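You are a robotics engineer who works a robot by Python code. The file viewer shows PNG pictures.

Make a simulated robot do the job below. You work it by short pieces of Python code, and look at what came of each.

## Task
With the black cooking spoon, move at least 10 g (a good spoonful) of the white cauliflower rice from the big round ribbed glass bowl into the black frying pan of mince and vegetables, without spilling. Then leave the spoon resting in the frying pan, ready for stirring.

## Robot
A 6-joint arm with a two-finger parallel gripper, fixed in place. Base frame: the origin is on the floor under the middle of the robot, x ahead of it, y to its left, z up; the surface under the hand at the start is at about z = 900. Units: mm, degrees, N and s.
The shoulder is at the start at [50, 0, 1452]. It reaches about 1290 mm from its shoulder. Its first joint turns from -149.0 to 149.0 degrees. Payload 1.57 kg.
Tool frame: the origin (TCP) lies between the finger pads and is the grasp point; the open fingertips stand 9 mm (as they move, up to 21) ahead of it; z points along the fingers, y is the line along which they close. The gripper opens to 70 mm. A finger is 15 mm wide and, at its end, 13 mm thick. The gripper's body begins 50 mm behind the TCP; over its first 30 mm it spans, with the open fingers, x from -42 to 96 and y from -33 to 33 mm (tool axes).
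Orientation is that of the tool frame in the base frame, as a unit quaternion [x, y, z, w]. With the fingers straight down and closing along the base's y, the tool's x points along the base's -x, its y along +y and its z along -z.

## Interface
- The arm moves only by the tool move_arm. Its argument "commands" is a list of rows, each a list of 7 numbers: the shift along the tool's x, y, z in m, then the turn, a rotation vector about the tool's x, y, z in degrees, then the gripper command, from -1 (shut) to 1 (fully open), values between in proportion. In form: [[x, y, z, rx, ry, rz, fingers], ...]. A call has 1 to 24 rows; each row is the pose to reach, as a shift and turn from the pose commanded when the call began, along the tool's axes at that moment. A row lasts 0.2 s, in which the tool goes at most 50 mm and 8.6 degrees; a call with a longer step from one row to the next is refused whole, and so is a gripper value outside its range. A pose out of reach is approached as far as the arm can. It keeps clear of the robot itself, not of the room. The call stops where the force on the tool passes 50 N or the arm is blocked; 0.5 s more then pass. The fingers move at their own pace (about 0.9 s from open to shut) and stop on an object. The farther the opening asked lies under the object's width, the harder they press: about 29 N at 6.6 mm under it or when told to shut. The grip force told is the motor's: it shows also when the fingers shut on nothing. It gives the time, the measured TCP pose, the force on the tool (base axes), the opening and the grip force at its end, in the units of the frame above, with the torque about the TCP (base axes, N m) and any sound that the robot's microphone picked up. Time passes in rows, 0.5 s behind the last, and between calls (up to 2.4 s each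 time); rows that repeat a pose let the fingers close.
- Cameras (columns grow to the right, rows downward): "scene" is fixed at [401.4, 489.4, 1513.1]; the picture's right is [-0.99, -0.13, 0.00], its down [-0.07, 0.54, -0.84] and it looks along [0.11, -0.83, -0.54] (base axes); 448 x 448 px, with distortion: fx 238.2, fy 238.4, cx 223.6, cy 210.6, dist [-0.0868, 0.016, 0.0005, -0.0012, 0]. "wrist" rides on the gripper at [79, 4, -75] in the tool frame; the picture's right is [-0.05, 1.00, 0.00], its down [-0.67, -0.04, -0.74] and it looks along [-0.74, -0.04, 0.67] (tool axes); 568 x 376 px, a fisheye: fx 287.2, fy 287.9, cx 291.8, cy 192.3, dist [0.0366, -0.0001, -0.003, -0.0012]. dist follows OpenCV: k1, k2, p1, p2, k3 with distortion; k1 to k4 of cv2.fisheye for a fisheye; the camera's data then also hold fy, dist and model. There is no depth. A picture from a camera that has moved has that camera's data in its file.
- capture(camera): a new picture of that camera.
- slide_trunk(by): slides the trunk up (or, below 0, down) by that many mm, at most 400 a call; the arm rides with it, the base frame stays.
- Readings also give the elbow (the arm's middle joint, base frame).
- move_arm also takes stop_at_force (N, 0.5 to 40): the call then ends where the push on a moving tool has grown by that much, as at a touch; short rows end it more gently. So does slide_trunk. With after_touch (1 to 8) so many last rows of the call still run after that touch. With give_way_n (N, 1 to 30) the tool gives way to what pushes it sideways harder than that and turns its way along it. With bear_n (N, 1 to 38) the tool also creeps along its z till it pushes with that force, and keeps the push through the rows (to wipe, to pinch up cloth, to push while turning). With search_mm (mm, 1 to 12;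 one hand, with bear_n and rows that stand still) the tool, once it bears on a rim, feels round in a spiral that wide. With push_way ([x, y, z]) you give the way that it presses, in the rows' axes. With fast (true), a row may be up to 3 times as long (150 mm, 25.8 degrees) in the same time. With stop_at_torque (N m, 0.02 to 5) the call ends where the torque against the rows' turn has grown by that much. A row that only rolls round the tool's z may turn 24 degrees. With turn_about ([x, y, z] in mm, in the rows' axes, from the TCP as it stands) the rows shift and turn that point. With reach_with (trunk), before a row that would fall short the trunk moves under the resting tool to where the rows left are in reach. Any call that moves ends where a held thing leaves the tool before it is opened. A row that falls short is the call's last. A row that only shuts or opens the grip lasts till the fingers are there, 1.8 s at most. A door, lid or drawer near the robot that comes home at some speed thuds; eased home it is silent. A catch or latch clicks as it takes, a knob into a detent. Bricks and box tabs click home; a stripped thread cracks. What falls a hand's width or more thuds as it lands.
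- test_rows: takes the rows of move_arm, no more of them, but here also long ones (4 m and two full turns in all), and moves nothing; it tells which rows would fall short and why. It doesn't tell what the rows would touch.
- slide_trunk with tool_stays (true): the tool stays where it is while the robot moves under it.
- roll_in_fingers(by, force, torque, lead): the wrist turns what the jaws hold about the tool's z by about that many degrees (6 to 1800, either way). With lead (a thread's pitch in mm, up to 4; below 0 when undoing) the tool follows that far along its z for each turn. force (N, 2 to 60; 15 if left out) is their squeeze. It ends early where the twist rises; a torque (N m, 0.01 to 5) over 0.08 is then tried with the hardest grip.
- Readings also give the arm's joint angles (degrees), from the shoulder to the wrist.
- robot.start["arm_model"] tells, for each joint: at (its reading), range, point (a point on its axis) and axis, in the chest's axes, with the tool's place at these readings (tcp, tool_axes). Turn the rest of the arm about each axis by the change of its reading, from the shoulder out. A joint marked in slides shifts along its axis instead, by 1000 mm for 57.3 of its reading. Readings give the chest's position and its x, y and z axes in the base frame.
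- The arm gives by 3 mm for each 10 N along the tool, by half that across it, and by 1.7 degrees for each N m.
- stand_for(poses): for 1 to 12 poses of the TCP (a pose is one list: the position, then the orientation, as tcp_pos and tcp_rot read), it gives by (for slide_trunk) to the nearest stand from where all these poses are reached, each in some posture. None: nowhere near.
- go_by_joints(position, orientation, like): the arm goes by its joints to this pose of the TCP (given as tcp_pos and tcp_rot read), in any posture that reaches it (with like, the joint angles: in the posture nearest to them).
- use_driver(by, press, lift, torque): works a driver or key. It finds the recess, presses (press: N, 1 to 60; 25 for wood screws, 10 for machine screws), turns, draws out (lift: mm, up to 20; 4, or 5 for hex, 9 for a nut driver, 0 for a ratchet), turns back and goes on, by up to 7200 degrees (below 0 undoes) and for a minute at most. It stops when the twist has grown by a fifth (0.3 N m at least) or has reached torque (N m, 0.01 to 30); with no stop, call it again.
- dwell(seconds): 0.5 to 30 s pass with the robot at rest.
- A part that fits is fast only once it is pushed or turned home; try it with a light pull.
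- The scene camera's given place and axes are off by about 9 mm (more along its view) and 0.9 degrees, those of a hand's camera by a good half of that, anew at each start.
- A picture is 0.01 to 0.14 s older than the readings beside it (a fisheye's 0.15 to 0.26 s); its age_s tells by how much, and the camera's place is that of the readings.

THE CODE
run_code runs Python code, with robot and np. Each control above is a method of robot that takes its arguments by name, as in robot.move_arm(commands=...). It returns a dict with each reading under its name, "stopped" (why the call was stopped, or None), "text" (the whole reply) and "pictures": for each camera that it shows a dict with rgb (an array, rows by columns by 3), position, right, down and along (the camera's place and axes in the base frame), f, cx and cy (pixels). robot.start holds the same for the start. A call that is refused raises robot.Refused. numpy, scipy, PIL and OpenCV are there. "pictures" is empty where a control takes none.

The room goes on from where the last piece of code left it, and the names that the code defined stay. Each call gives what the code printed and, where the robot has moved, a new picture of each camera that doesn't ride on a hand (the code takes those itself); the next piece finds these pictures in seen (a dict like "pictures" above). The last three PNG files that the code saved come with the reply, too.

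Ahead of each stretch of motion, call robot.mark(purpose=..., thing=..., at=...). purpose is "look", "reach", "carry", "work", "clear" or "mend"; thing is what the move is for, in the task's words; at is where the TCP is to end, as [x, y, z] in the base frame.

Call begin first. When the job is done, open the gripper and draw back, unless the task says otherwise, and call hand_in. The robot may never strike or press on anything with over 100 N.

Request:
begin()

```text
The code runs in /workdir/runs/start0.
t: 0.0
tcp_pos: [330.1, -668.1, 1265.8]
tcp_rot: [0.0, 1.0, 0.0, 0.0]
contact_force: [-0.8, 0.4, -1.4]
wrist_torque: [0.01, -0.01, 0.01]
opening: 70.0
grip_force: 0.0
joint angles: [67.2, 0.0, 7.0, 7.0, 0.0, -90.0, -67.2]
elbow: [292.1, -576.4, 1451.0]
trunk travel left (down, up): [-947.0, 23.0]
chest position: [0.2, -0.1, 1452.2]
chest axes: [[1.0, 0.0001, 0.0], [-0.0001, 1.0, 0.0], [0.0, 0.0, 1.0]]
at 0 s; pictures: scene
```

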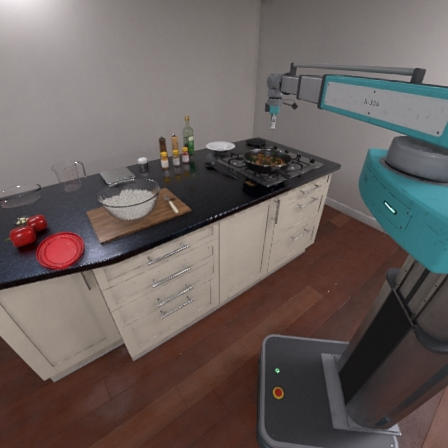

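```python
from PIL import Image
import cv2, json
print({k:v for k,v in robot.start.items() if k not in('pictures','text')})
s=robot.capture(camera='scene'); w=robot.capture(camera='wrist')
S=s['pictures']['scene']; W=w['pictures']['wrist']
print({k:v for k,v in S.items() if k!='rgb'});print({k:v for k,v in W.items() if k!='rgb'})
Image.fromarray(S['rgb']).crop((0,90,360,290)).resize((1440,800),Image.LANCZOS).save('s.png')
Image.fromarray(W['rgb']).resize((1136,752),Image.LANCZOS).save('w.png')
```

```text
{'stopped': None, 't': 0.0, 'tcp_pos': [330.1, -668.1, 1265.8], 'tcp_rot': [0.0, 1.0, 0.0, 0.0], 'contact_force': [-0.8, 0.4, -1.4], 'wrist_torque': [0.01, -0.01, 0.01], 'opening': 70.0, 'grip_force': 0.0, 'joint angles': [67.2, 0.0, 7.0, 7.0, 0.0, -90.0, -67.2], 'elbow': [292.1, -576.4, 1451.0], 'trunk travel left (down, up)': [-947.0, 23.0], 'chest position': [0.2, -0.1, 1452.2], 'chest axes': [[1.0, 0.0001, 0.0], [-0.0001, 1.0, 0.0], [0.0, 0.0, 1.0]], 'arm_model': {'at': [67.22, 0.0, 7.02, 7.02, -0.01, -90.0, -67.22], 'range': [[-147.0, 147.0], [0.0, 0.0], [0.0, 18.0], [0.0, 18.0], [-164.0, 164.0], [-115.0, 115.0], [-172.0, 172.0]], 'point': [[50.0, 0.1, -109.8], [50.0, 0.1, 0.2], [236.9, -444.9, 0.2], [292.1, -576.4, 0.2], [292.1, -576.4, 0.2], [330.9, -668.6, 0.2], [330.9, -668.6, -64.8]], 'axis': [[0.0, 0.0, -1.0], [0.0, 0.0, 0.0], [0.3873, -0.922, 0.0], [0.3873, -0.922, 0.0], [0.3873, -0.922, 0.0], [-0.922, -0.3873, 0.0001], [-0.0001, 0.0, -1.0]], 'slides': [False, False, True, True, False, False, False], 'tcp': [330.8, -668.6, -185.9], 'tool_axes': [[-1.0, 0.0, 0.0001], [0.0, 1.0, 0.0], [-0.0001, 0.0, -1.0]]}}
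{'position': array([ 401.4,  489.4, 1513.1]), 'right': array([-0.9909, -0.1346,  0.    ]), 'down': array([-0.0731,  0.5381, -0.8397]), 'along': array([ 0.113 , -0.8321, -0.543 ]), 'f': 238.2, 'cx': 223.6, 'cy': 210.6, 'fy': 238.4, 'dist': array([-0.0868,  0.016 ,  0.0005, -0.0012,  0.    ]), 'model': 'radial', 'age_s': 0.063}
{'position': array([ 252.3, -664.8, 1341.2]), 'right': array([ 0.0533,  0.9986, -0.    ]), 'down': array([ 0.6658, -0.0355,  0.7452]), 'along': array([ 0.7442, -0.0398, -0.6667]), 'f': 287.2, 'cx': 291.8, 'cy': 192.3, 'fy': 287.9, 'dist': array([ 0.0366, -0.0001, -0.003 , -0.0012]), 'model': 'fisheye', 'age_s': 0.175}
at 0 s; pictures: s.png, w.png
```

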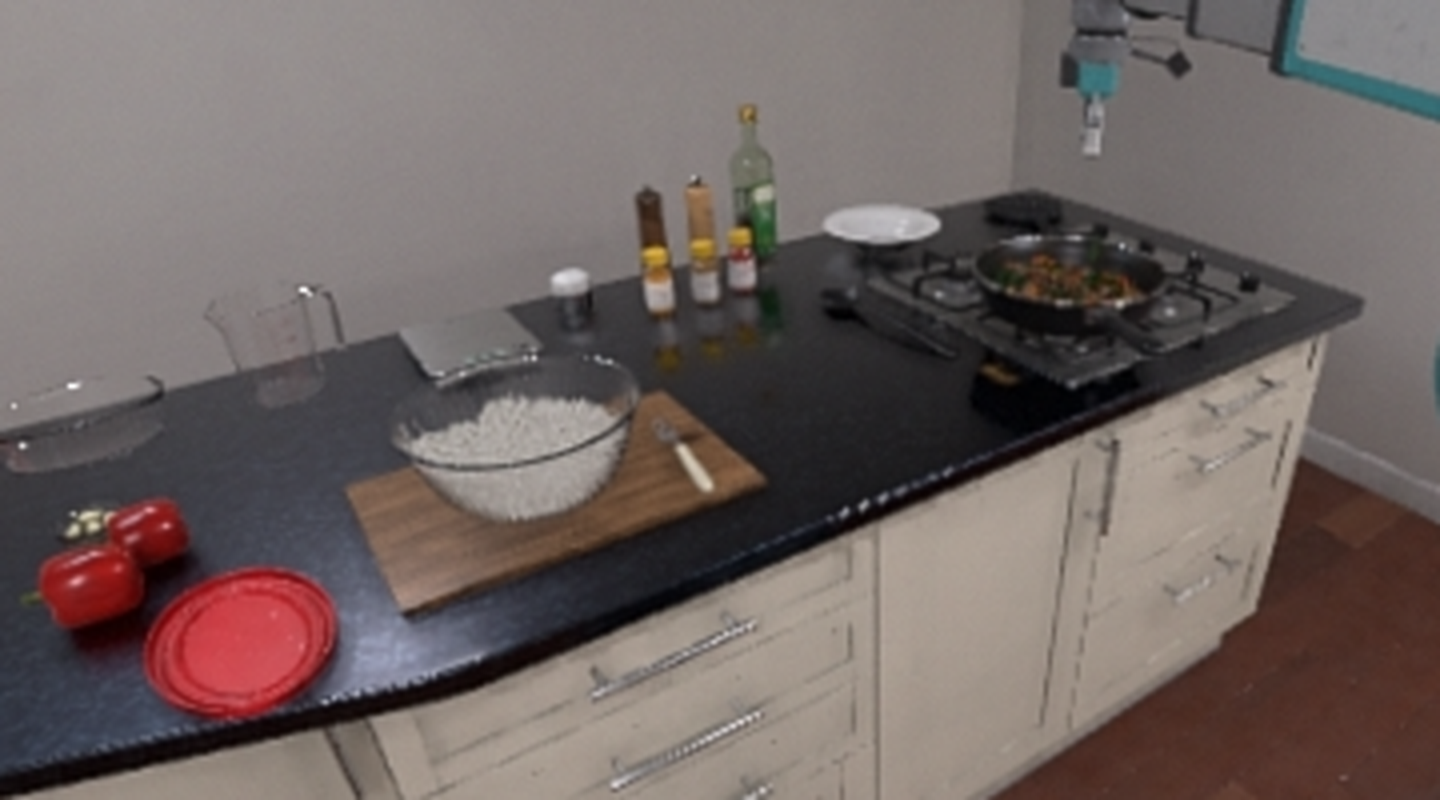

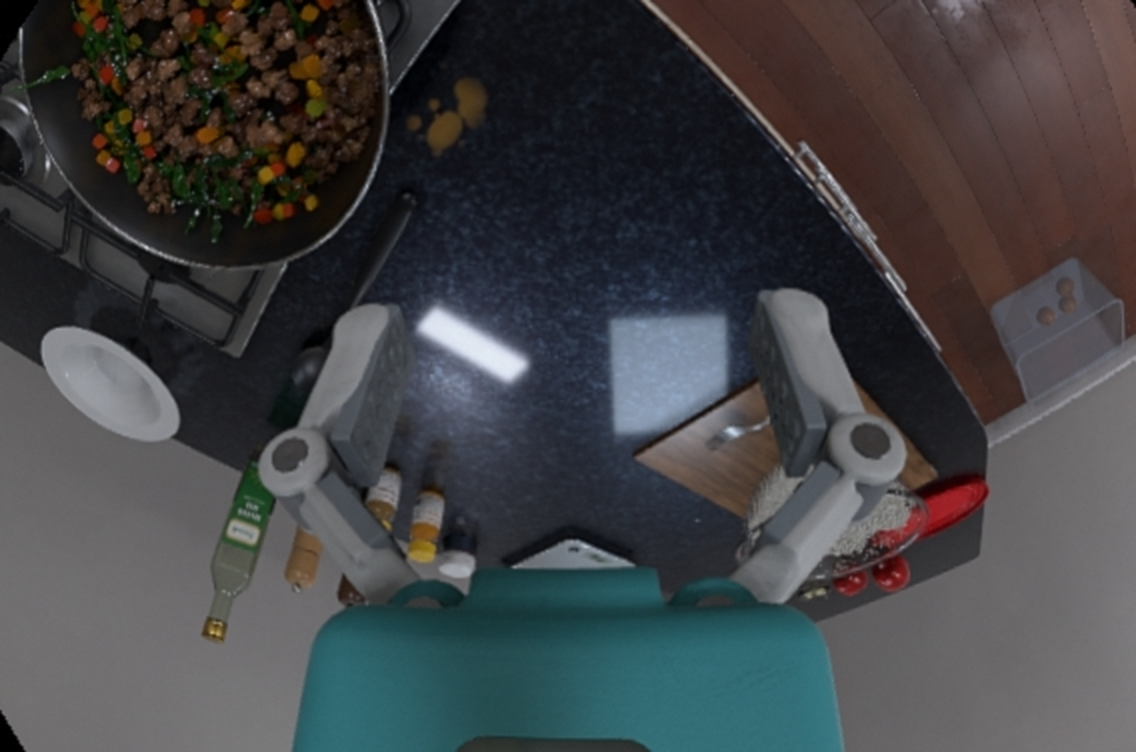

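```python
from scipy.spatial.transform import Rotation as R, Slerp
def Kmat(C): return np.array([[C['f'],0,C['cx']],[0,C['fy'],C['cy']],[0,0,1.]])
def ray(C,uv):
    p=np.array(uv,float).reshape(-1,1,2)
    if C['model']=='fisheye':
        x=(p[:,0,0]-C['cx'])/C['f']; y=(p[:,0,1]-C['cy'])/C['fy']
        td=np.hypot(x,y); t=td.copy(); k=C['dist']
        for i in range(20):
            t=td/(1+k[0]*t**2+k[1]*t**4+k[2]*t**6+k[3]*t**8)
        d=np.stack([np.sin(t)*x/np.maximum(td,1e-9),np.sin(t)*y/np.maximum(td,1e-9),np.cos(t)],1)
    else:
        q=cv2.undistortPoints(p,Kmat(C),np.array(C['dist']))[:,0]
        d=np.c_[q,np.ones(len(q))]
    d=d@np.array([C['right'],C['down'],C['along']])
    return d/np.linalg.norm(d,axis=1,keepdims=True)
def onz(C,uv,z):
    d=ray(C,uv); o=np.array(C['position'])
    return o+d*((z-o[2])/d[:,2])[:,None]
def proj(C,P):
    P=np.array(P,float).reshape(-1,3)-C['position']
    c=P@np.array([C['right'],C['down'],C['along']]).T
    if C['model']=='fisheye':
        r=np.hypot(c[:,0],c[:,1]); t=np.arctan2(r,c[:,2]); k=C['dist']
        td=t*(1+k[0]*t**2+k[1]*t**4+k[2]*t**6+k[3]*t**8)
        return np.c_[C['cx']+C['f']*td*c[:,0]/r, C['cy']+C['fy']*td*c[:,1]/r]
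    return cv2.projectPoints(c,np.zeros(3),np.zeros(3),Kmat(C),np.array(C['dist']))[0][:,0]
def tri(*obs):
    A=np.zeros((3,3));b=np.zeros(3)
    for C,uv in obs:
        d=ray(C,uv)[0];M=np.eye(3)-np.outer(d,d);A+=M;b+=M@C['position']
    p=np.linalg.solve(A,b)
    return p,[round(float(np.linalg.norm(np.cross(p-C['position'],ray(C,uv)[0]))),1) for C,uv in obs]
def zoom(C,box,k,name,gamma=1.0,pts=None,grid=10):
    im=(255*(C['rgb']/255.)**gamma).astype(np.uint8)
    im=np.array(Image.fromarray(im).crop(box).resize(((box[2]-box[0])*k,(box[3]-box[1])*k),Image.BICUBIC))
    if grid:
        for u in range((box[0]//grid+1)*grid,box[2],grid):
            x=int((u-box[0]+.5)*k);cv2.line(im,(x,0),(x,8),(255,255,0),1);cv2.putText(im,str(u),(x-12,20),0,.4,(255,255,0),1)
        for v in range((box[1]//grid+1)*grid,box[3],grid):
            y=int((v-box[1]+.5)*k);cv2.line(im,(0,y),(8,y),(255,255,0),1);cv2.putText(im,str(v),(10,y+4),0,.4,(255,255,0),1)
    if pts is not None:
        for u,v in pts:
            cv2.circle(im,(int((u-box[0]+.5)*k),int((v-box[1]+.5)*k)),2,(255,0,255),-1)
    Image.fromarray(im).save(name)
np.set_printoptions(precision=1,suppress=True)
def avgcap(cam,n=8):
    ps=[robot.capture(camera=cam)['pictures'][cam] for i in range(n)]
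    C=dict(ps[-1]);C['rgb']=np.mean([p['rgb'].astype(float) for p in ps],0).round().astype(np.uint8);return C
S0=avgcap('scene');W0=avgcap('wrist')
zoom(S0,(195,135,305,200),12,'a.png',0.55)
zoom(W0,(110,70,240,230),7,'b.png',0.5)
zoom(S0,(80,165,200,250),10,'c.png',0.8)
print(onz(S0,[(239,178),(207,164)],905))
print(onz(W0,[(204,98),(150,190)],905))
```

```text
[[  484.9  -810.3   905. ]
 [  717.5 -1003.1   905. ]]
[[  485.3  -830.7   905. ]
 [  712.4 -1035.1   905. ]]
at 0 s; pictures: a.png, b.png, c.png
```

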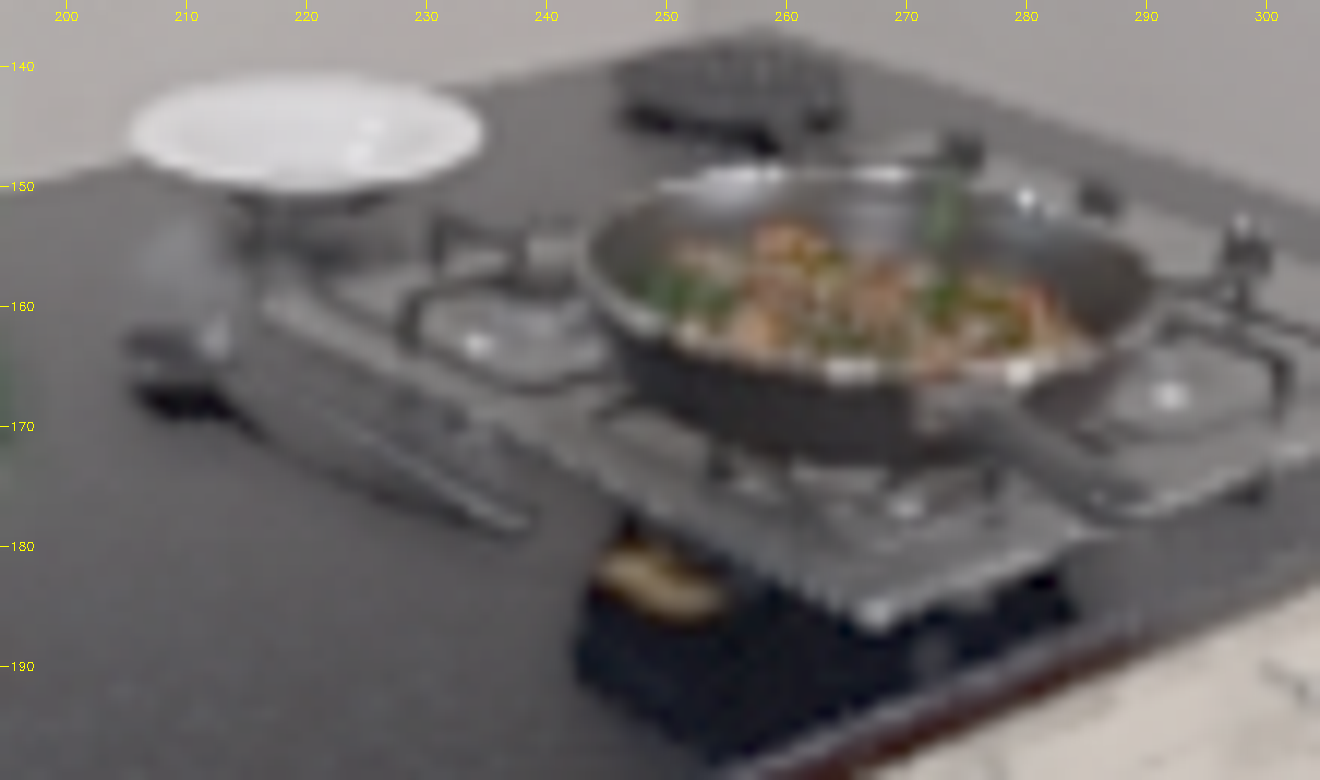

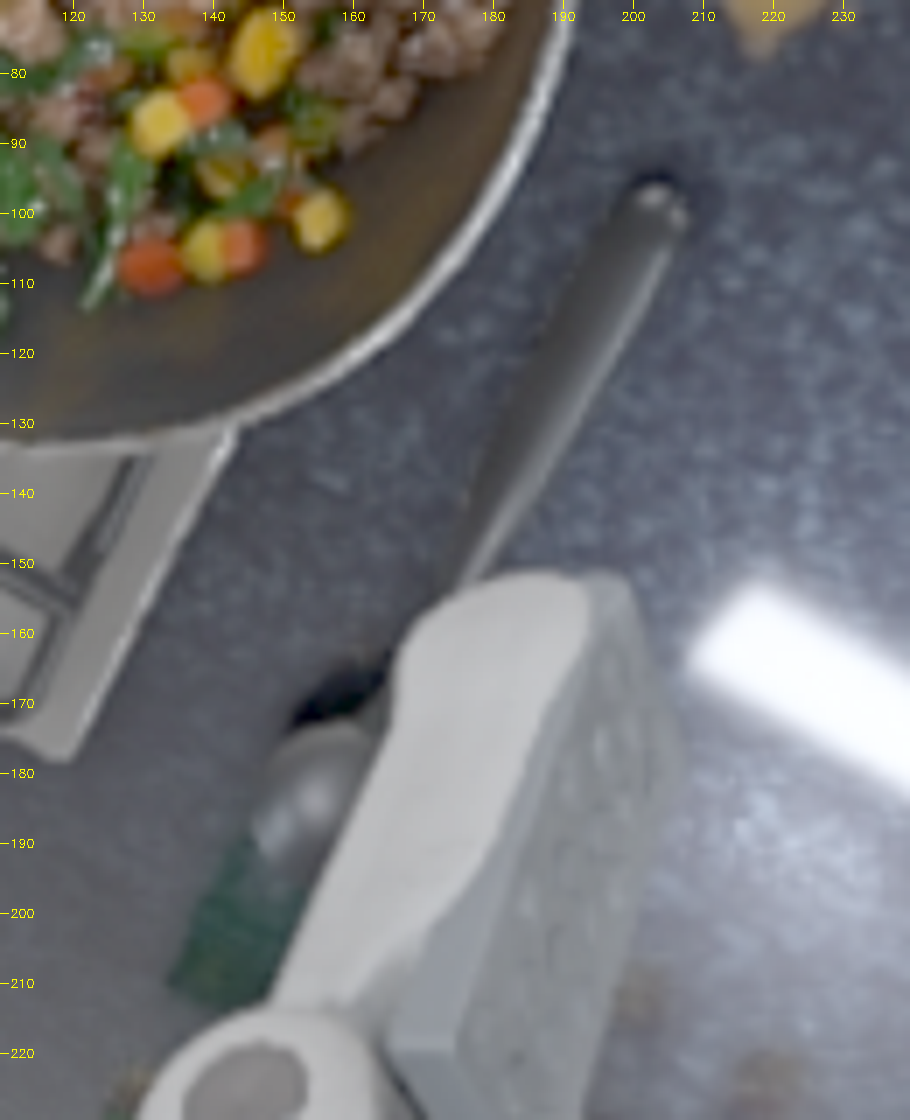

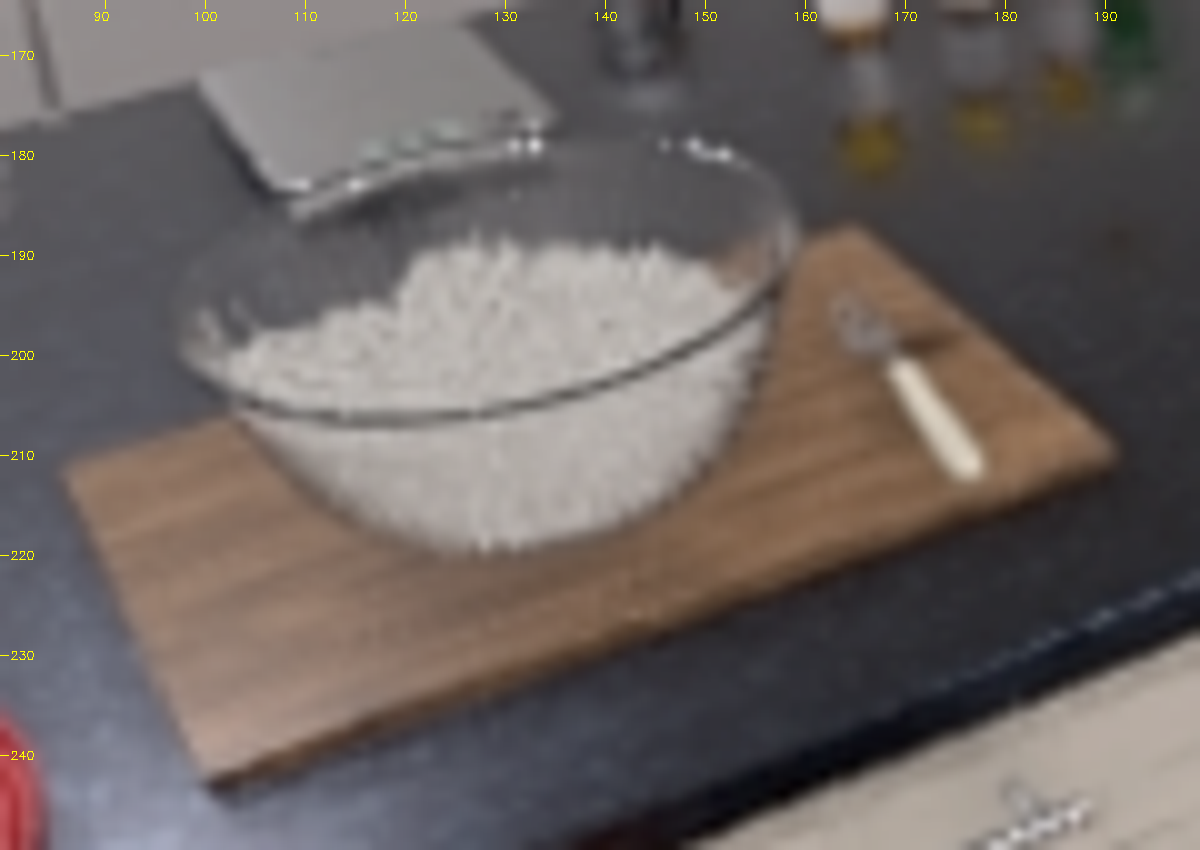

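```python
from scipy.optimize import least_squares
def circ(P):
    A=np.c_[2*P[:,:2],np.ones(len(P))];x=np.linalg.lstsq(A,(P[:,:2]**2).sum(1),rcond=None)[0]
    r=np.sqrt(x[2]+x[0]**2+x[1]**2);return x[:2],round(r,1),round(np.std(np.linalg.norm(P[:,:2]-x[:2],axis=1)),1)
bw=[(97,197),(103,204.5),(118,206.5),(130,205.5),(145,201),(157,193),(159,188),(152,180),(140,178.5),(131,179),(115,183)]
for z in (980,1000,1020,1040): print('bowl',z,circ(onz(S0,bw,z)))
ps=[(243,156),(250,162.5),(264,165.5),(279,165.5),(291,159),(280,151),(268,149),(257,149)]
pw=[(194,45),(183,95),(160,120),(130,132),(100,132),(60,116),(25,78),(11,35)]
for z in (980,1000,1020,1040): print('pan',z,circ(onz(S0,ps,z)),circ(onz(W0,pw,z)))
print('board corner',tri((S0,(165,187.5)),(W0,(317.5,228))))
print('stain',tri((S0,(247,181.5)),(W0,(222,66))))
print('spoon end',tri((S0,(238.5,178)),(W0,(204.5,97))))
print('bottle cap',tri((S0,(187,117.5)),(W0,(106.5,315))))
print('board',onz(S0,[(165,187.5),(191,209),(100.5,242.5),(86,211.5)],915))
print('edge',onz(S0,[(90,264),(220,212),(340,165),(0,283)],900))
print('hob',onz(S0,[(267,186),(215,158)],903),onz(W0,[(119,178),(143,131),(229,3)],903))
print(robot.test_rows(commands=[[0,0,.05,0,0,0,1],[0,0,.1,0,0,0,1],[0,0,.2,0,0,0,1],[0,0,.3,0,0,0,1]])['text'])
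zoom(W0,(340,170,510,320),7,'b.png',0.8)
zoom(S0,(240,50,448,150),7,'a.png',0.8)
```

```text
bowl 980 (array([ 984.1, -436.8]), np.float64(141.4), np.float64(2.5))
bowl 1000 (array([ 962.3, -402. ]), np.float64(136.1), np.float64(2.4))
bowl 1020 (array([ 940.4, -367.3]), np.float64(130.8), np.float64(2.3))
bowl 1040 (array([ 918.5, -332.6]), np.float64(125.5), np.float64(2.2))
pan 980 (array([ 323.4, -997.5]), np.float64(155.7), np.float64(1.7)) (array([ 328.6, -956.3]), np.float64(162.7), np.float64(0.9))
pan 1000 (array([ 326.4, -941.8]), np.float64(149.8), np.float64(1.6)) (array([ 324.4, -940.1]), np.float64(153.7), np.float64(0.8))
pan 1020 (array([ 329.3, -886. ]), np.float64(144.0), np.float64(1.5)) (array([ 320.1, -924. ]), np.float64(144.7), np.float64(0.8))
pan 1040 (array([ 332.2, -830.2]), np.float64(138.1), np.float64(1.5)) (array([ 315.9, -907.9]), np.float64(135.7), np.float64(0.7))
board corner (array([ 881.8, -630.1,  906.9]), [0.3, 0.3])
stain (array([ 434.7, -790.1,  894.5]), [1.0, 1.0])
spoon end (array([ 489.4, -833.5,  893.9]), [0.1, 0.1])
bottle cap (array([  882.5, -1173.3,  1173.4]), [0.9, 0.9])
board [[ 875.  -614.7  915. ]
 [ 678.8 -420.3  915. ]
 [ 971.3 -135.5  915. ]
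 [1168.8 -332.3  915. ]]
edge [[  957.7   -35.2   900. ]
 [  544.1  -435.9   900. ]
 [ -198.2 -1140.7   900. ]
 [ 1220.6   100.3   900. ]]
hob [[  320.   -731.6   903. ]
 [  683.6 -1128.7   903. ]] [[  667.4 -1105.9   903. ]
 [  542.3  -978.6   903. ]
 [  329.3  -759.5   903. ]]
would fall short: row 1, 2, 3, 4 (row 1: the arm can't take that pose from this posture; short by 49.0 mm and 0.0 degrees; the last pose is in reach with the trunk moved by -300.0 mm; with reach_with the robot looks for a place from which the rows are in reach)
at 0 s; pictures: scene, b.png, a.png
```

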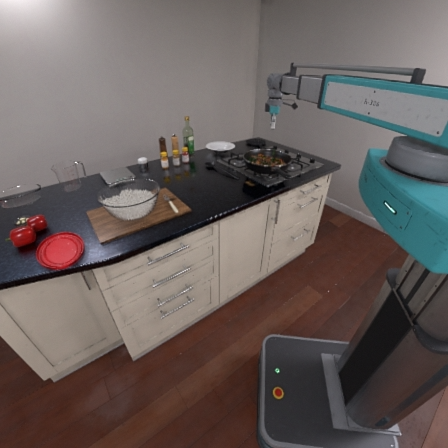

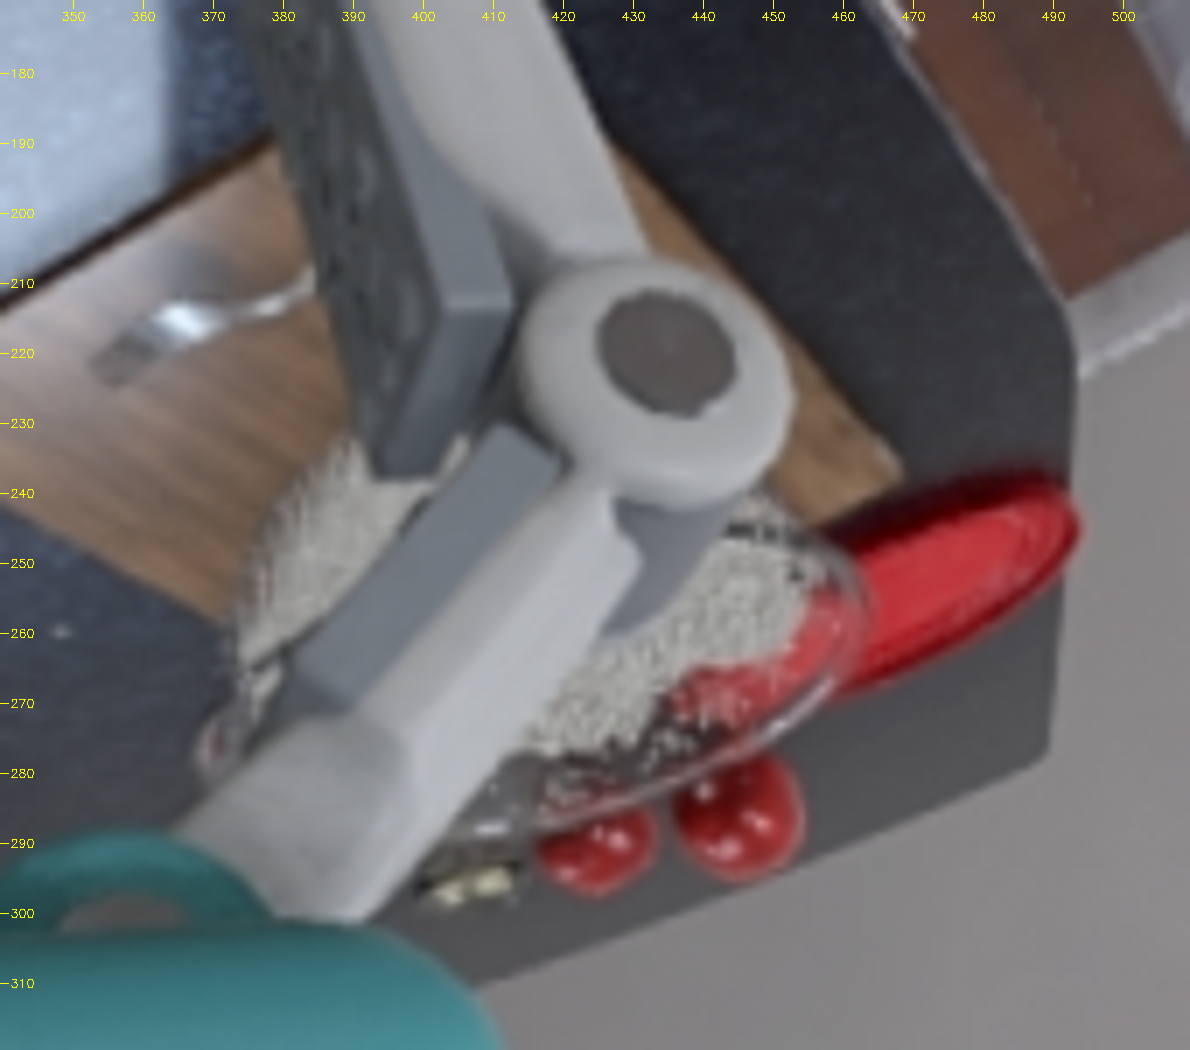

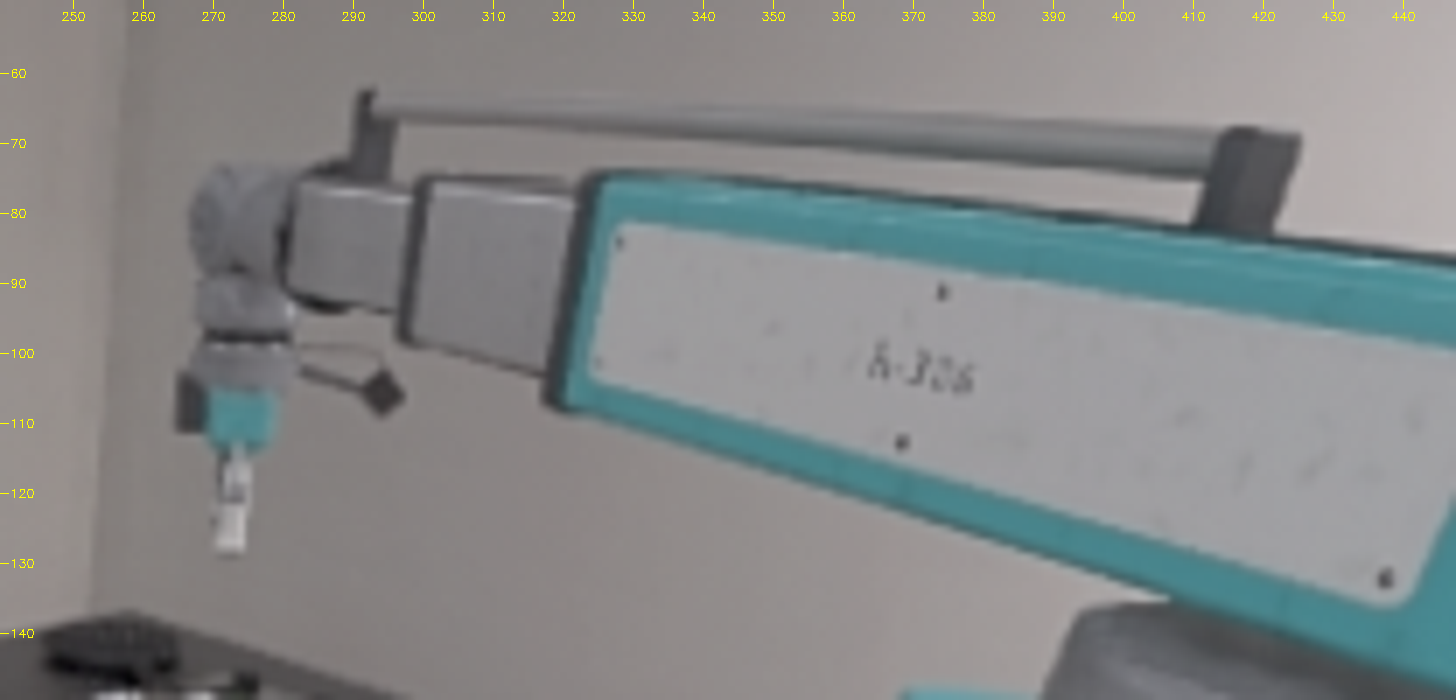

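```python
for dz in (0.003,0.01,0.02,-0.01): print(dz,robot.test_rows(commands=[[0,0,dz,0,0,0,1]])['text'])
for z in (970,985,1000,1020,1040): print(z,onz(S0,[(274,169),(289,176)],z).tolist())
SH=np.array([50.,0]);LW=186.3
def ori(yaw,lean,roll=0):
    # yaw: heading of tool -x ; lean>0: fingers point forward (toward heading)
    return R.from_euler('z',yaw,degrees=True)*R.from_euler('y',-lean,degrees=True)*R.from_euler('x',roll,degrees=True)*R.from_quat([0,1,0,0])
print(ori(-42,20).as_matrix().round(2).tolist())
print(robot.stand_for(poses=[[553,-892,912]+list(ori(-42,20).as_quat())])['text'])
print(robot.stand_for(poses=[[850,-340,1100]+list(ori(-23,-25).as_quat())])['text'])
print(proj(S0,[[330.1,-668.1,1256.8],[252.3,-664.8,1341.2],[330.9,-668.6,1452]]))
```

```text
0.003 every row is in reach
0.01 would fall short: row 1 (row 1: the arm can't take that pose from this posture; short by 10.0 mm and 0.0 degrees; no clear posture reaches the last pose from here; with reach_with the robot looks for a place from which the rows are in reach)
0.02 would fall short: row 1 (row 1: the arm can't take that pose from this posture; short by 20.0 mm and 0.0 degrees; no clear posture reaches the last pose from here; with reach_with the robot looks for a place from which the rows are in reach)
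-0.01 would fall short: row 1 (row 1: the arm can't take that pose from this posture; short by 10.0 mm and 0.0 degrees; no clear posture reaches the last pose from here; with reach_with the robot looks for a place from which the rows are in reach)
970 [[284.05518236929004, -822.9622320271575, 970.0], [206.13462908924572, -736.9147602252182, 970.0]]
985 [[287.2961550528854, -786.7158069113274, 985.0], [211.52770690854476, -703.0448994198815, 985.0]]
1000 [[290.5371277364808, -750.469381795497, 1000.0], [216.9207847278438, -669.1750386145451, 1000.0]]
1020 [[294.85842464794126, -702.1408149743903, 1020.0], [224.11155515357586, -624.0152242074297, 1020.0]]
1040 [[299.1797215594018, -653.8122481532833, 1040.0], [231.30232557930793, -578.8554098003145, 1040.0]]
[[-0.7, 0.67, 0.25], [0.63, 0.74, -0.23], [-0.34, 0.0, -0.94]]
by: None
by: None
[[272.1 124.3]
 [291.4 106.2]
 [276.1  78.4]]
at 0 s; pictures: scene
```

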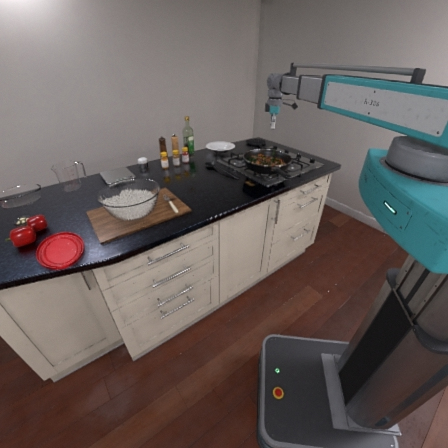

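```python
st=dict(last=robot.start,p=np.array(robot.start['tcp_pos'],float),R=R.from_quat(robot.start['tcp_rot']))
def show(r):
    print({k:r.get(k) for k in ('stopped','t','tcp_pos','tcp_rot','contact_force','wrist_torque','opening','grip_force','joint angles','chest position')})
    for l in r['text'].splitlines():
        if not any(l.startswith(k) for k in ('t:','tcp_','contact_force','wrist_torque','opening','grip_force','joint angles','elbow','trunk travel','chest')): print('  >',l)
def wrist(p,Rm): return p-LW*Rm.apply([0,0,1])
def tcp(w,Rm): return np.array(w)+LW*Rm.apply([0,0,1])
def g(mm): return float(np.clip(mm/35-1,-1,1))
def rows_of(poses):
    out=[]
    for p,Rm,gr in poses:
        out.append(list(map(float,st['R'].inv().apply(p-st['p'])/1000))+list(map(float,(st['R'].inv()*Rm).as_rotvec(degrees=True)))+[float(gr)])
    return out
def run(poses,**k):
    r=robot.move_arm(commands=rows_of(poses),**k);st['last']=r
    if r['stopped']: st['p']=np.array(r['tcp_pos'],float);st['R']=R.from_quat(r['tcp_rot'])
    else: st['p']=np.array(poses[-1][0],float);st['R']=poses[-1][1]
    show(r);print('cmd',st['p'],'err',np.array(r['tcp_pos'])-st['p'],(R.from_quat(r['tcp_rot'])*st['R'].inv()).as_rotvec(degrees=True));return r
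def slide(by,**k):
    z0=st['last']['chest position'][2]
    r=robot.slide_trunk(by=float(by),**k);st['last']=r
    st['p']=st['p']+[0,0,r['chest position'][2]-z0];show(r);return r
def ease(n):
    t=np.arange(1,n+1)/n; return 0.5*t+0.5*(1-np.cos(np.pi*t))/2
def seg(xy,R1,n,g0,g1):
    w0=wrist(st['p'],st['R']); w1=wrist(np.array([xy[0],xy[1],0.]),R1); w1[2]=w0[2]
    sl=Slerp([0,1],R.concatenate([st['R'],R1]))
    return [(tcp(w0+(w1-w0)*s,sl(s)),sl(s),g0+(g1-g0)*s) for s in np.clip(ease(n),0,1)]
robot.mark(purpose='reach',thing='black cooking spoon',at=[553,-892,915])
r=slide(-180)
W1=avgcap('wrist',4)
P=seg((455,-800),ori(-42,8),9,1,1)
print(robot.test_rows(commands=rows_of(P))['text'])
r=run(P)
W2=avgcap('wrist',6)
zoom(W1,(0,0,568,376),2,'a.png',0.7,grid=50)
zoom(W2,(0,0,568,376),2,'b.png',0.6,grid=50)
zoom(W2,(220,0,360,260),4,'c.png',0.55,grid=20)
```

```text
{'stopped': None, 't': 2.5, 'tcp_pos': [330.2, -669.4, 1086.0], 'tcp_rot': [0.0, 1.0, 0.0, 0.0], 'contact_force': [-0.6, 0.8, -1.0], 'wrist_torque': [0.0, 0.0, 0.02], 'opening': 70.0, 'grip_force': 0.1, 'joint angles': [67.3, 0.0, 7.0, 7.0, 0.0, -90.0, -67.3], 'chest position': [-0.8, 0.1, 1272.1]}
every row is in reach
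{'stopped': None, 't': 4.8, 'tcp_pos': [455.4, -801.3, 1087.1], 'tcp_rot': [0.356, 0.932, -0.025, 0.064], 'contact_force': [0.1, 0.7, 0.1], 'wrist_torque': [-0.02, 0.0, 0.0], 'opening': 70.0, 'grip_force': 0.1, 'joint angles': [63.8, 0.0, 11.3, 11.3, 3.0, -82.7, -22.1], 'chest position': [-0.8, -0.0, 1272.1]}
  > joints allow a turn about the tool's z of: [190.0, -150.0]
cmd [ 455.  -800.  1087.5] err [ 0.4 -1.3 -0.4] [0.  0.1 0.2]
at 5 s; pictures: scene, a.png, b.png, c.png
```

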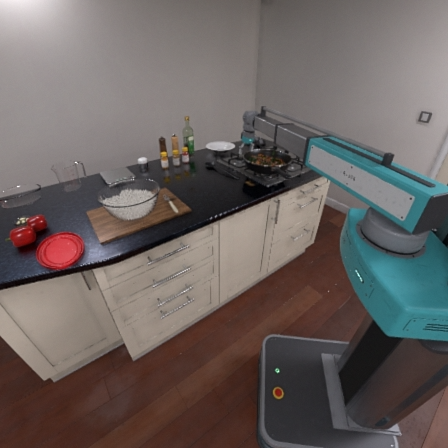

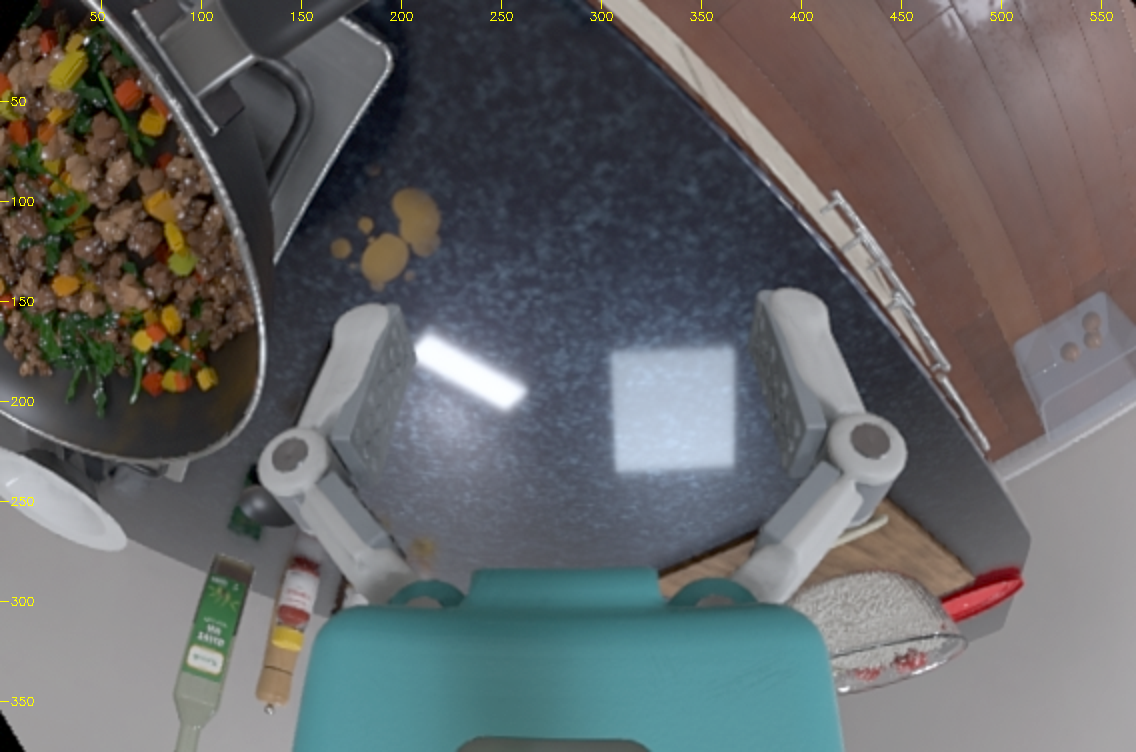

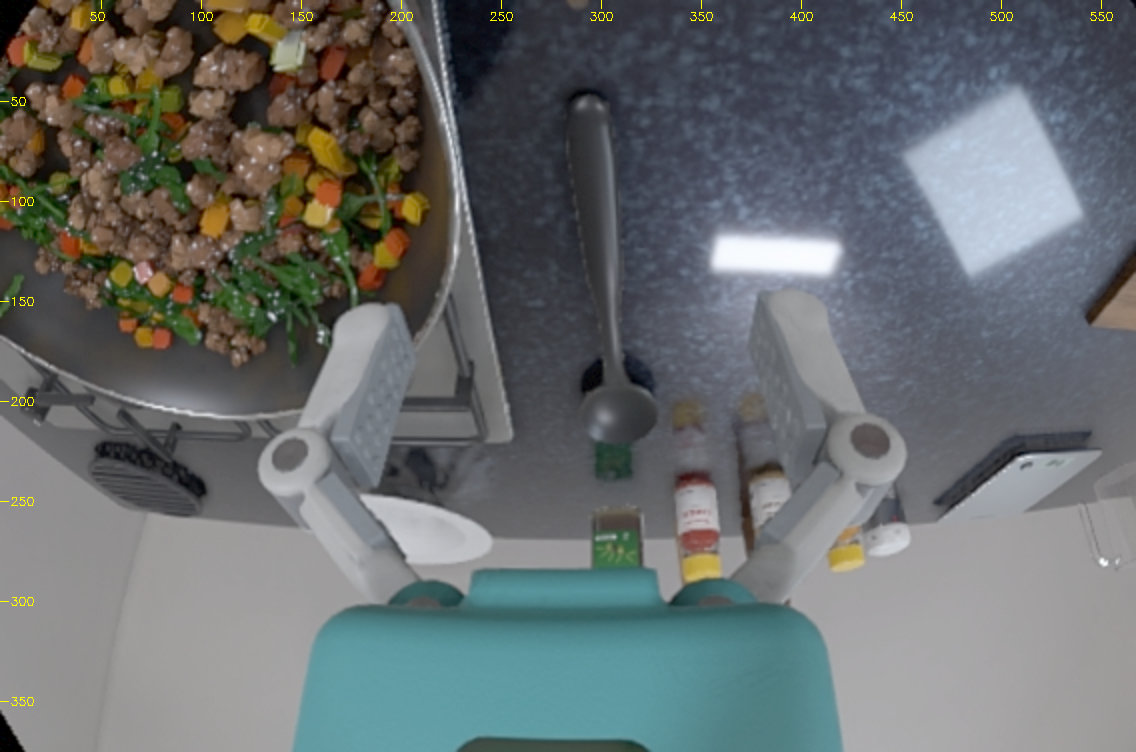

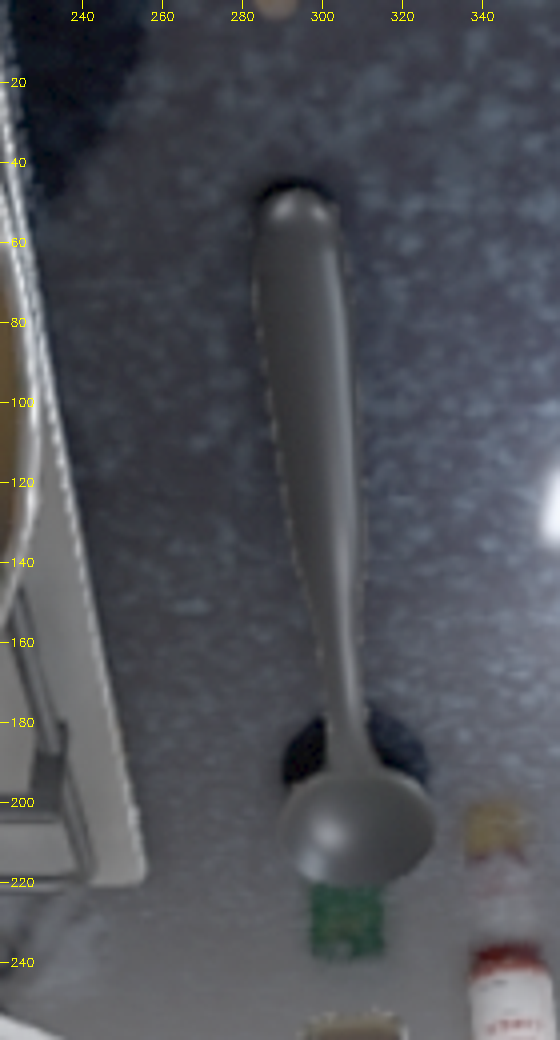

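```python
zoom(W2,(275,160,345,235),12,'a.png',0.6,grid=10)
zoom(W1,(105,190,175,280),10,'b.png',0.55,grid=10)
zoom(W1,(385,270,495,355),10,'c.png',0.9,grid=10)
print('stain dot',tri((W0,(207,61.2)),(W1,(170,123.7))))
print('stain dot2',tri((W0,(216.8,52.2)),(W1,(182.3,112.3))))
print('end',tri((W0,(204.7,96.5)),(W2,(293.5,46.5))))
print('hob corner',tri((W0,(119,178)),(W2,(255,220))))
print('corn',tri((W0,(155,101)),(W2,(207.5,104)),(W1,(103.3,189))))
print('corn',tri((W0,(103.5,67)),(W2,(107,110)),(W1,(32.5,142))))
print('corn',tri((W0,(132.5,87)),(W2,(159,106.5)),(W1,(70.5,170))))
pw2=[(207,20),(222,65),(228,110),(222,145),(140,207),(100,206),(50,193),(10,174)]
pw1=[(62,10),(95,60),(120,115),(131,170),(120,212),(90,229),(50,226),(10,210)]
for z in (990,995,1000,1005): print('pan',z,circ(onz(W0,pw,z)),circ(onz(W1,pw1,z)),circ(onz(W2,pw2,z)))
for z in (905,915,925,935): print(z,onz(W2,[(293.5,46.5),(283,70),(306,70),(287,100),(309.5,100),(294,140),(310.5,140),(301,170),(310,170),(308,192),(290,207),(328.5,206),(309,221)],z).round(0).tolist())
```

```text
stain dot (array([ 420.2, -812.8,  897.7]), [0.7, 0.7])
stain dot2 (array([ 406.9, -793.3,  897.6]), [0.4, 0.4])
end (array([ 485.7, -828.6,  898.8]), [2.3, 2.3])
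hob corner (array([  672.8, -1110.7,   898.3]), [0.8, 0.8])
corn (array([ 444.2, -884.2,  971.9]), [1.3, 1.8, 0.8])
corn (array([ 374.5, -959.7,  961. ]), [0.3, 1.0, 0.7])
corn (array([ 414. , -915.2,  970. ]), [0.8, 1.8, 1.1])
pan 990 (array([ 326.5, -948.2]), np.float64(158.2), np.float64(0.9)) (array([ 331. , -966.3]), np.float64(167.7), np.float64(1.2)) (array([ 317.4, -957.1]), np.float64(165.8), np.float64(0.8))
pan 995 (array([ 325.4, -944.2]), np.float64(156.0), np.float64(0.9)) (array([ 328.7, -957.5]), np.float64(162.8), np.float64(1.2)) (array([ 319.7, -950.3]), np.float64(160.7), np.float64(0.8))
pan 1000 (array([ 324.4, -940.1]), np.float64(153.7), np.float64(0.8)) (array([ 326.3, -948.7]), np.float64(157.9), np.float64(1.1)) (array([ 322. , -943.4]), np.float64(155.5), np.float64(0.7))
pan 1005 (array([ 323.3, -936.1]), np.float64(151.5), np.float64(0.8)) (array([ 324. , -939.9]), np.float64(153.0), np.float64(1.1)) (array([ 324.3, -936.6]), np.float64(150.3), np.float64(0.7))
905 [[483.0, -824.0, 905.0], [495.0, -849.0, 905.0], [510.0, -834.0, 905.0], [524.0, -873.0, 905.0], [540.0, -856.0, 905.0], [572.0, -911.0, 905.0], [587.0, -897.0, 905.0], [621.0, -945.0, 905.0], [630.0, -936.0, 905.0], [668.0, -975.0, 905.0], [679.0, -1025.0, 905.0], [723.0, -978.0, 905.0], [738.0, -1036.0, 905.0]]
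915 [[480.0, -821.0, 915.0], [490.0, -845.0, 915.0], [506.0, -830.0, 915.0], [518.0, -868.0, 915.0], [534.0, -852.0, 915.0], [565.0, -904.0, 915.0], [579.0, -890.0, 915.0], [612.0, -937.0, 915.0], [620.0, -928.0, 915.0], [657.0, -965.0, 915.0], [668.0, -1013.0, 915.0], [709.0, -969.0, 915.0], [724.0, -1024.0, 915.0]]
925 [[476.0, -817.0, 925.0], [486.0, -840.0, 925.0], [501.0, -826.0, 925.0], [513.0, -862.0, 925.0], [528.0, -847.0, 925.0], [558.0, -897.0, 925.0], [571.0, -884.0, 925.0], [602.0, -928.0, 925.0], [610.0, -920.0, 925.0], [645.0, -955.0, 925.0], [656.0, -1002.0, 925.0], [696.0, -959.0, 925.0], [710.0, -1011.0, 925.0]]
935 [[472.0, -813.0, 935.0], [482.0, -836.0, 935.0], [496.0, -822.0, 935.0], [507.0, -857.0, 935.0], [522.0, -842.0, 935.0], [550.0, -890.0, 935.0], [563.0, -877.0, 935.0], [593.0, -920.0, 935.0], [601.0, -912.0, 935.0], [634.0, -946.0, 935.0], [644.0, -990.0, 935.0], [682.0, -949.0, 935.0], [696.0, -999.0, 935.0]]
at 5 s; pictures: a.png, b.png, c.png
```

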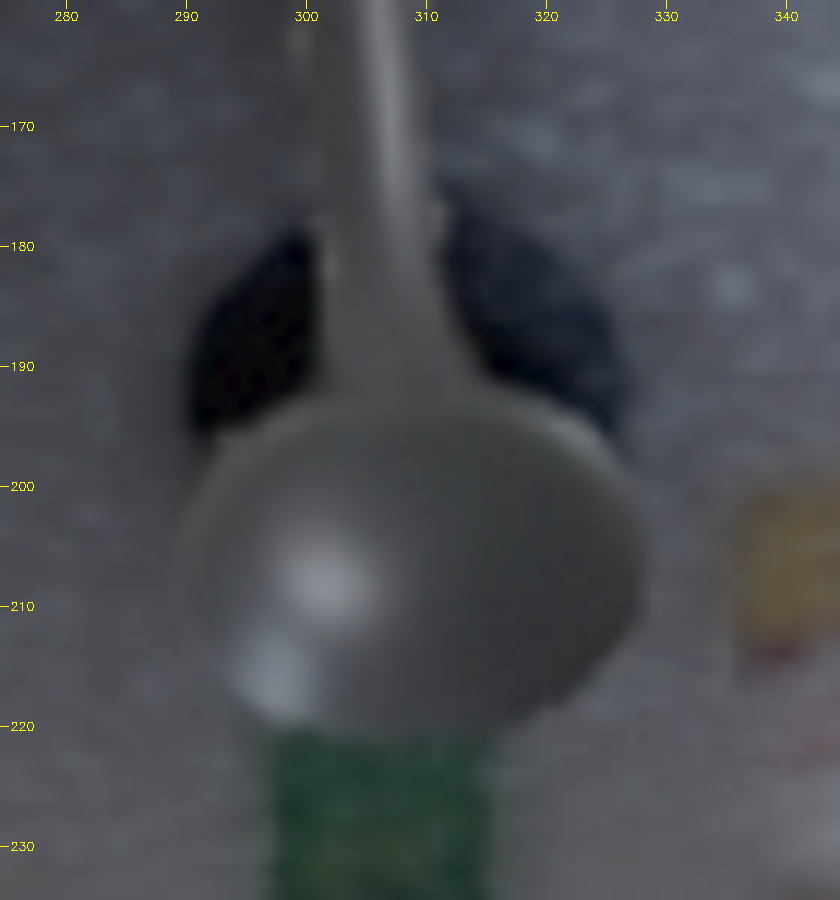

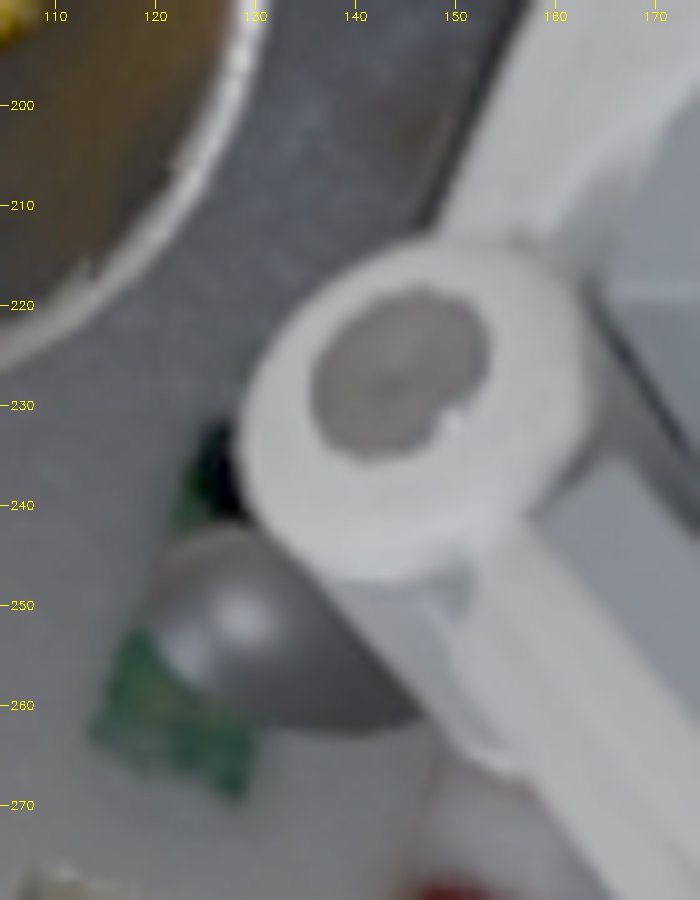

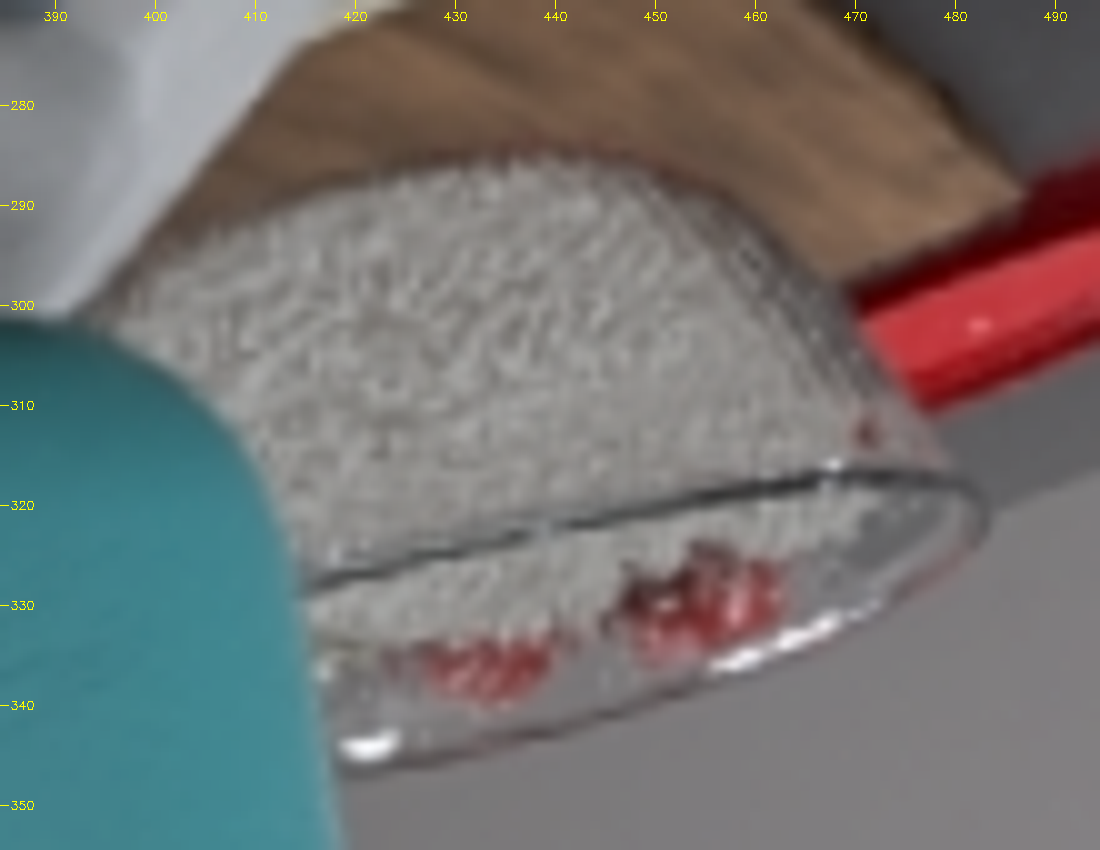

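```python
bw1=[(416,327.7),(430,324),(445,320.5),(460,317.8),(473,316.7),(483,321),(478,327),(460,336.5),(440,343),(420,347)]
bw0=[(367.5,277),(376,265),(450,246),(463.5,258),(455,272),(440,281),(420,288)]
def rimres(x,obs):
    a=np.linspace(0,2*np.pi,1500);Pp=np.c_[x[0]+x[3]*np.cos(a),x[1]+x[3]*np.sin(a),np.full_like(a,x[2])]
    out=[]
    for C,uv in obs:
        q=proj(C,Pp); out+= [np.linalg.norm(q-u,axis=1).min() for u in np.array(uv,float)]
    return np.array(out)
for obs in ([(S0,bw),(W1,bw1),(W0,bw0)],[(W1,bw1),(W0,bw0)],[(S0,bw),(W1,bw1)]):
    f=least_squares(rimres,[945,-375,1015,132],args=(obs,),diff_step=1e-3);print(f.x,np.sqrt(np.mean(f.fun**2)))
f=least_squares(rimres,[324,-937,1005,151],args=([(W0,pw),(W1,pw1),(W2,pw2)],),diff_step=1e-3);print('pan',f.x,np.sqrt(np.mean(f.fun**2)))
def ortho(C,o,yaw,srange,trange,zf,k=3,gamma=.55):
    d=np.array([np.cos(np.radians(yaw)),np.sin(np.radians(yaw))]);n=np.array([-d[1],d[0]])
    s=np.arange(srange[0],srange[1],1/k);t=np.arange(trange[1],trange[0],-1/k);ss,tt=np.meshgrid(s,t)
    Pp=np.stack([o[0]+ss*d[0]+tt*n[0],o[1]+ss*d[1]+tt*n[1],zf(ss)],-1).reshape(-1,3)
    q=proj(C,Pp).reshape(ss.shape+(2,)).astype(np.float32)
    im=cv2.remap((255*(C['rgb']/255.)**gamma).astype(np.uint8),q[...,0],q[...,1],cv2.INTER_CUBIC)
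    for sv in range(int(np.ceil(srange[0]/20))*20,srange[1],20):
        x=int((sv-srange[0])*k);cv2.putText(im,str(sv),(x-10,12),0,.4,(255,255,0),1)
        for tv in range(int(np.ceil(trange[0]/20))*20,trange[1],20): cv2.circle(im,(x,int((trange[1]-tv)*k)),1,(255,0,0) if tv==0 else (255,255,0),-1)
    return im
zf=lambda s:np.interp(s,[0,100,180,230,320],[904,911,916,914,914])
Image.fromarray(np.vstack([ortho(C,(483,-824),-39.7,(-20,340),(-45,45),zf) for C in (W2,W0,S0)])).save('a.png')
# finger midline in tool frame
Rt=R.from_quat(st['last']['tcp_rot']);pt=np.array(st['last']['tcp_pos'])
o=Rt.inv().apply(W2['position']-pt);d=Rt.inv().apply(ray(W2,[(144.3,227),(434.7,220)]))
print(o,[o+di*(7.5-o[0])/di[0] for di in d])
```

```text
[ 941.6 -365.4 1023.7  134.8] 0.6242843810900186
[ 950.9 -363.8 1022.1  138.2] 0.41060419105429924
[ 938.8 -363.1 1023.5  132.1] 0.4763895474522998
pan [ 323.6 -935.6 1006.3  150.2] 0.888154342990188
[ 80.7   4.8 -75.1] [array([  7.5, -50.3, -22.9]), array([  7.5,  47.9, -23.9])]
at 5 s; pictures: a.png
```

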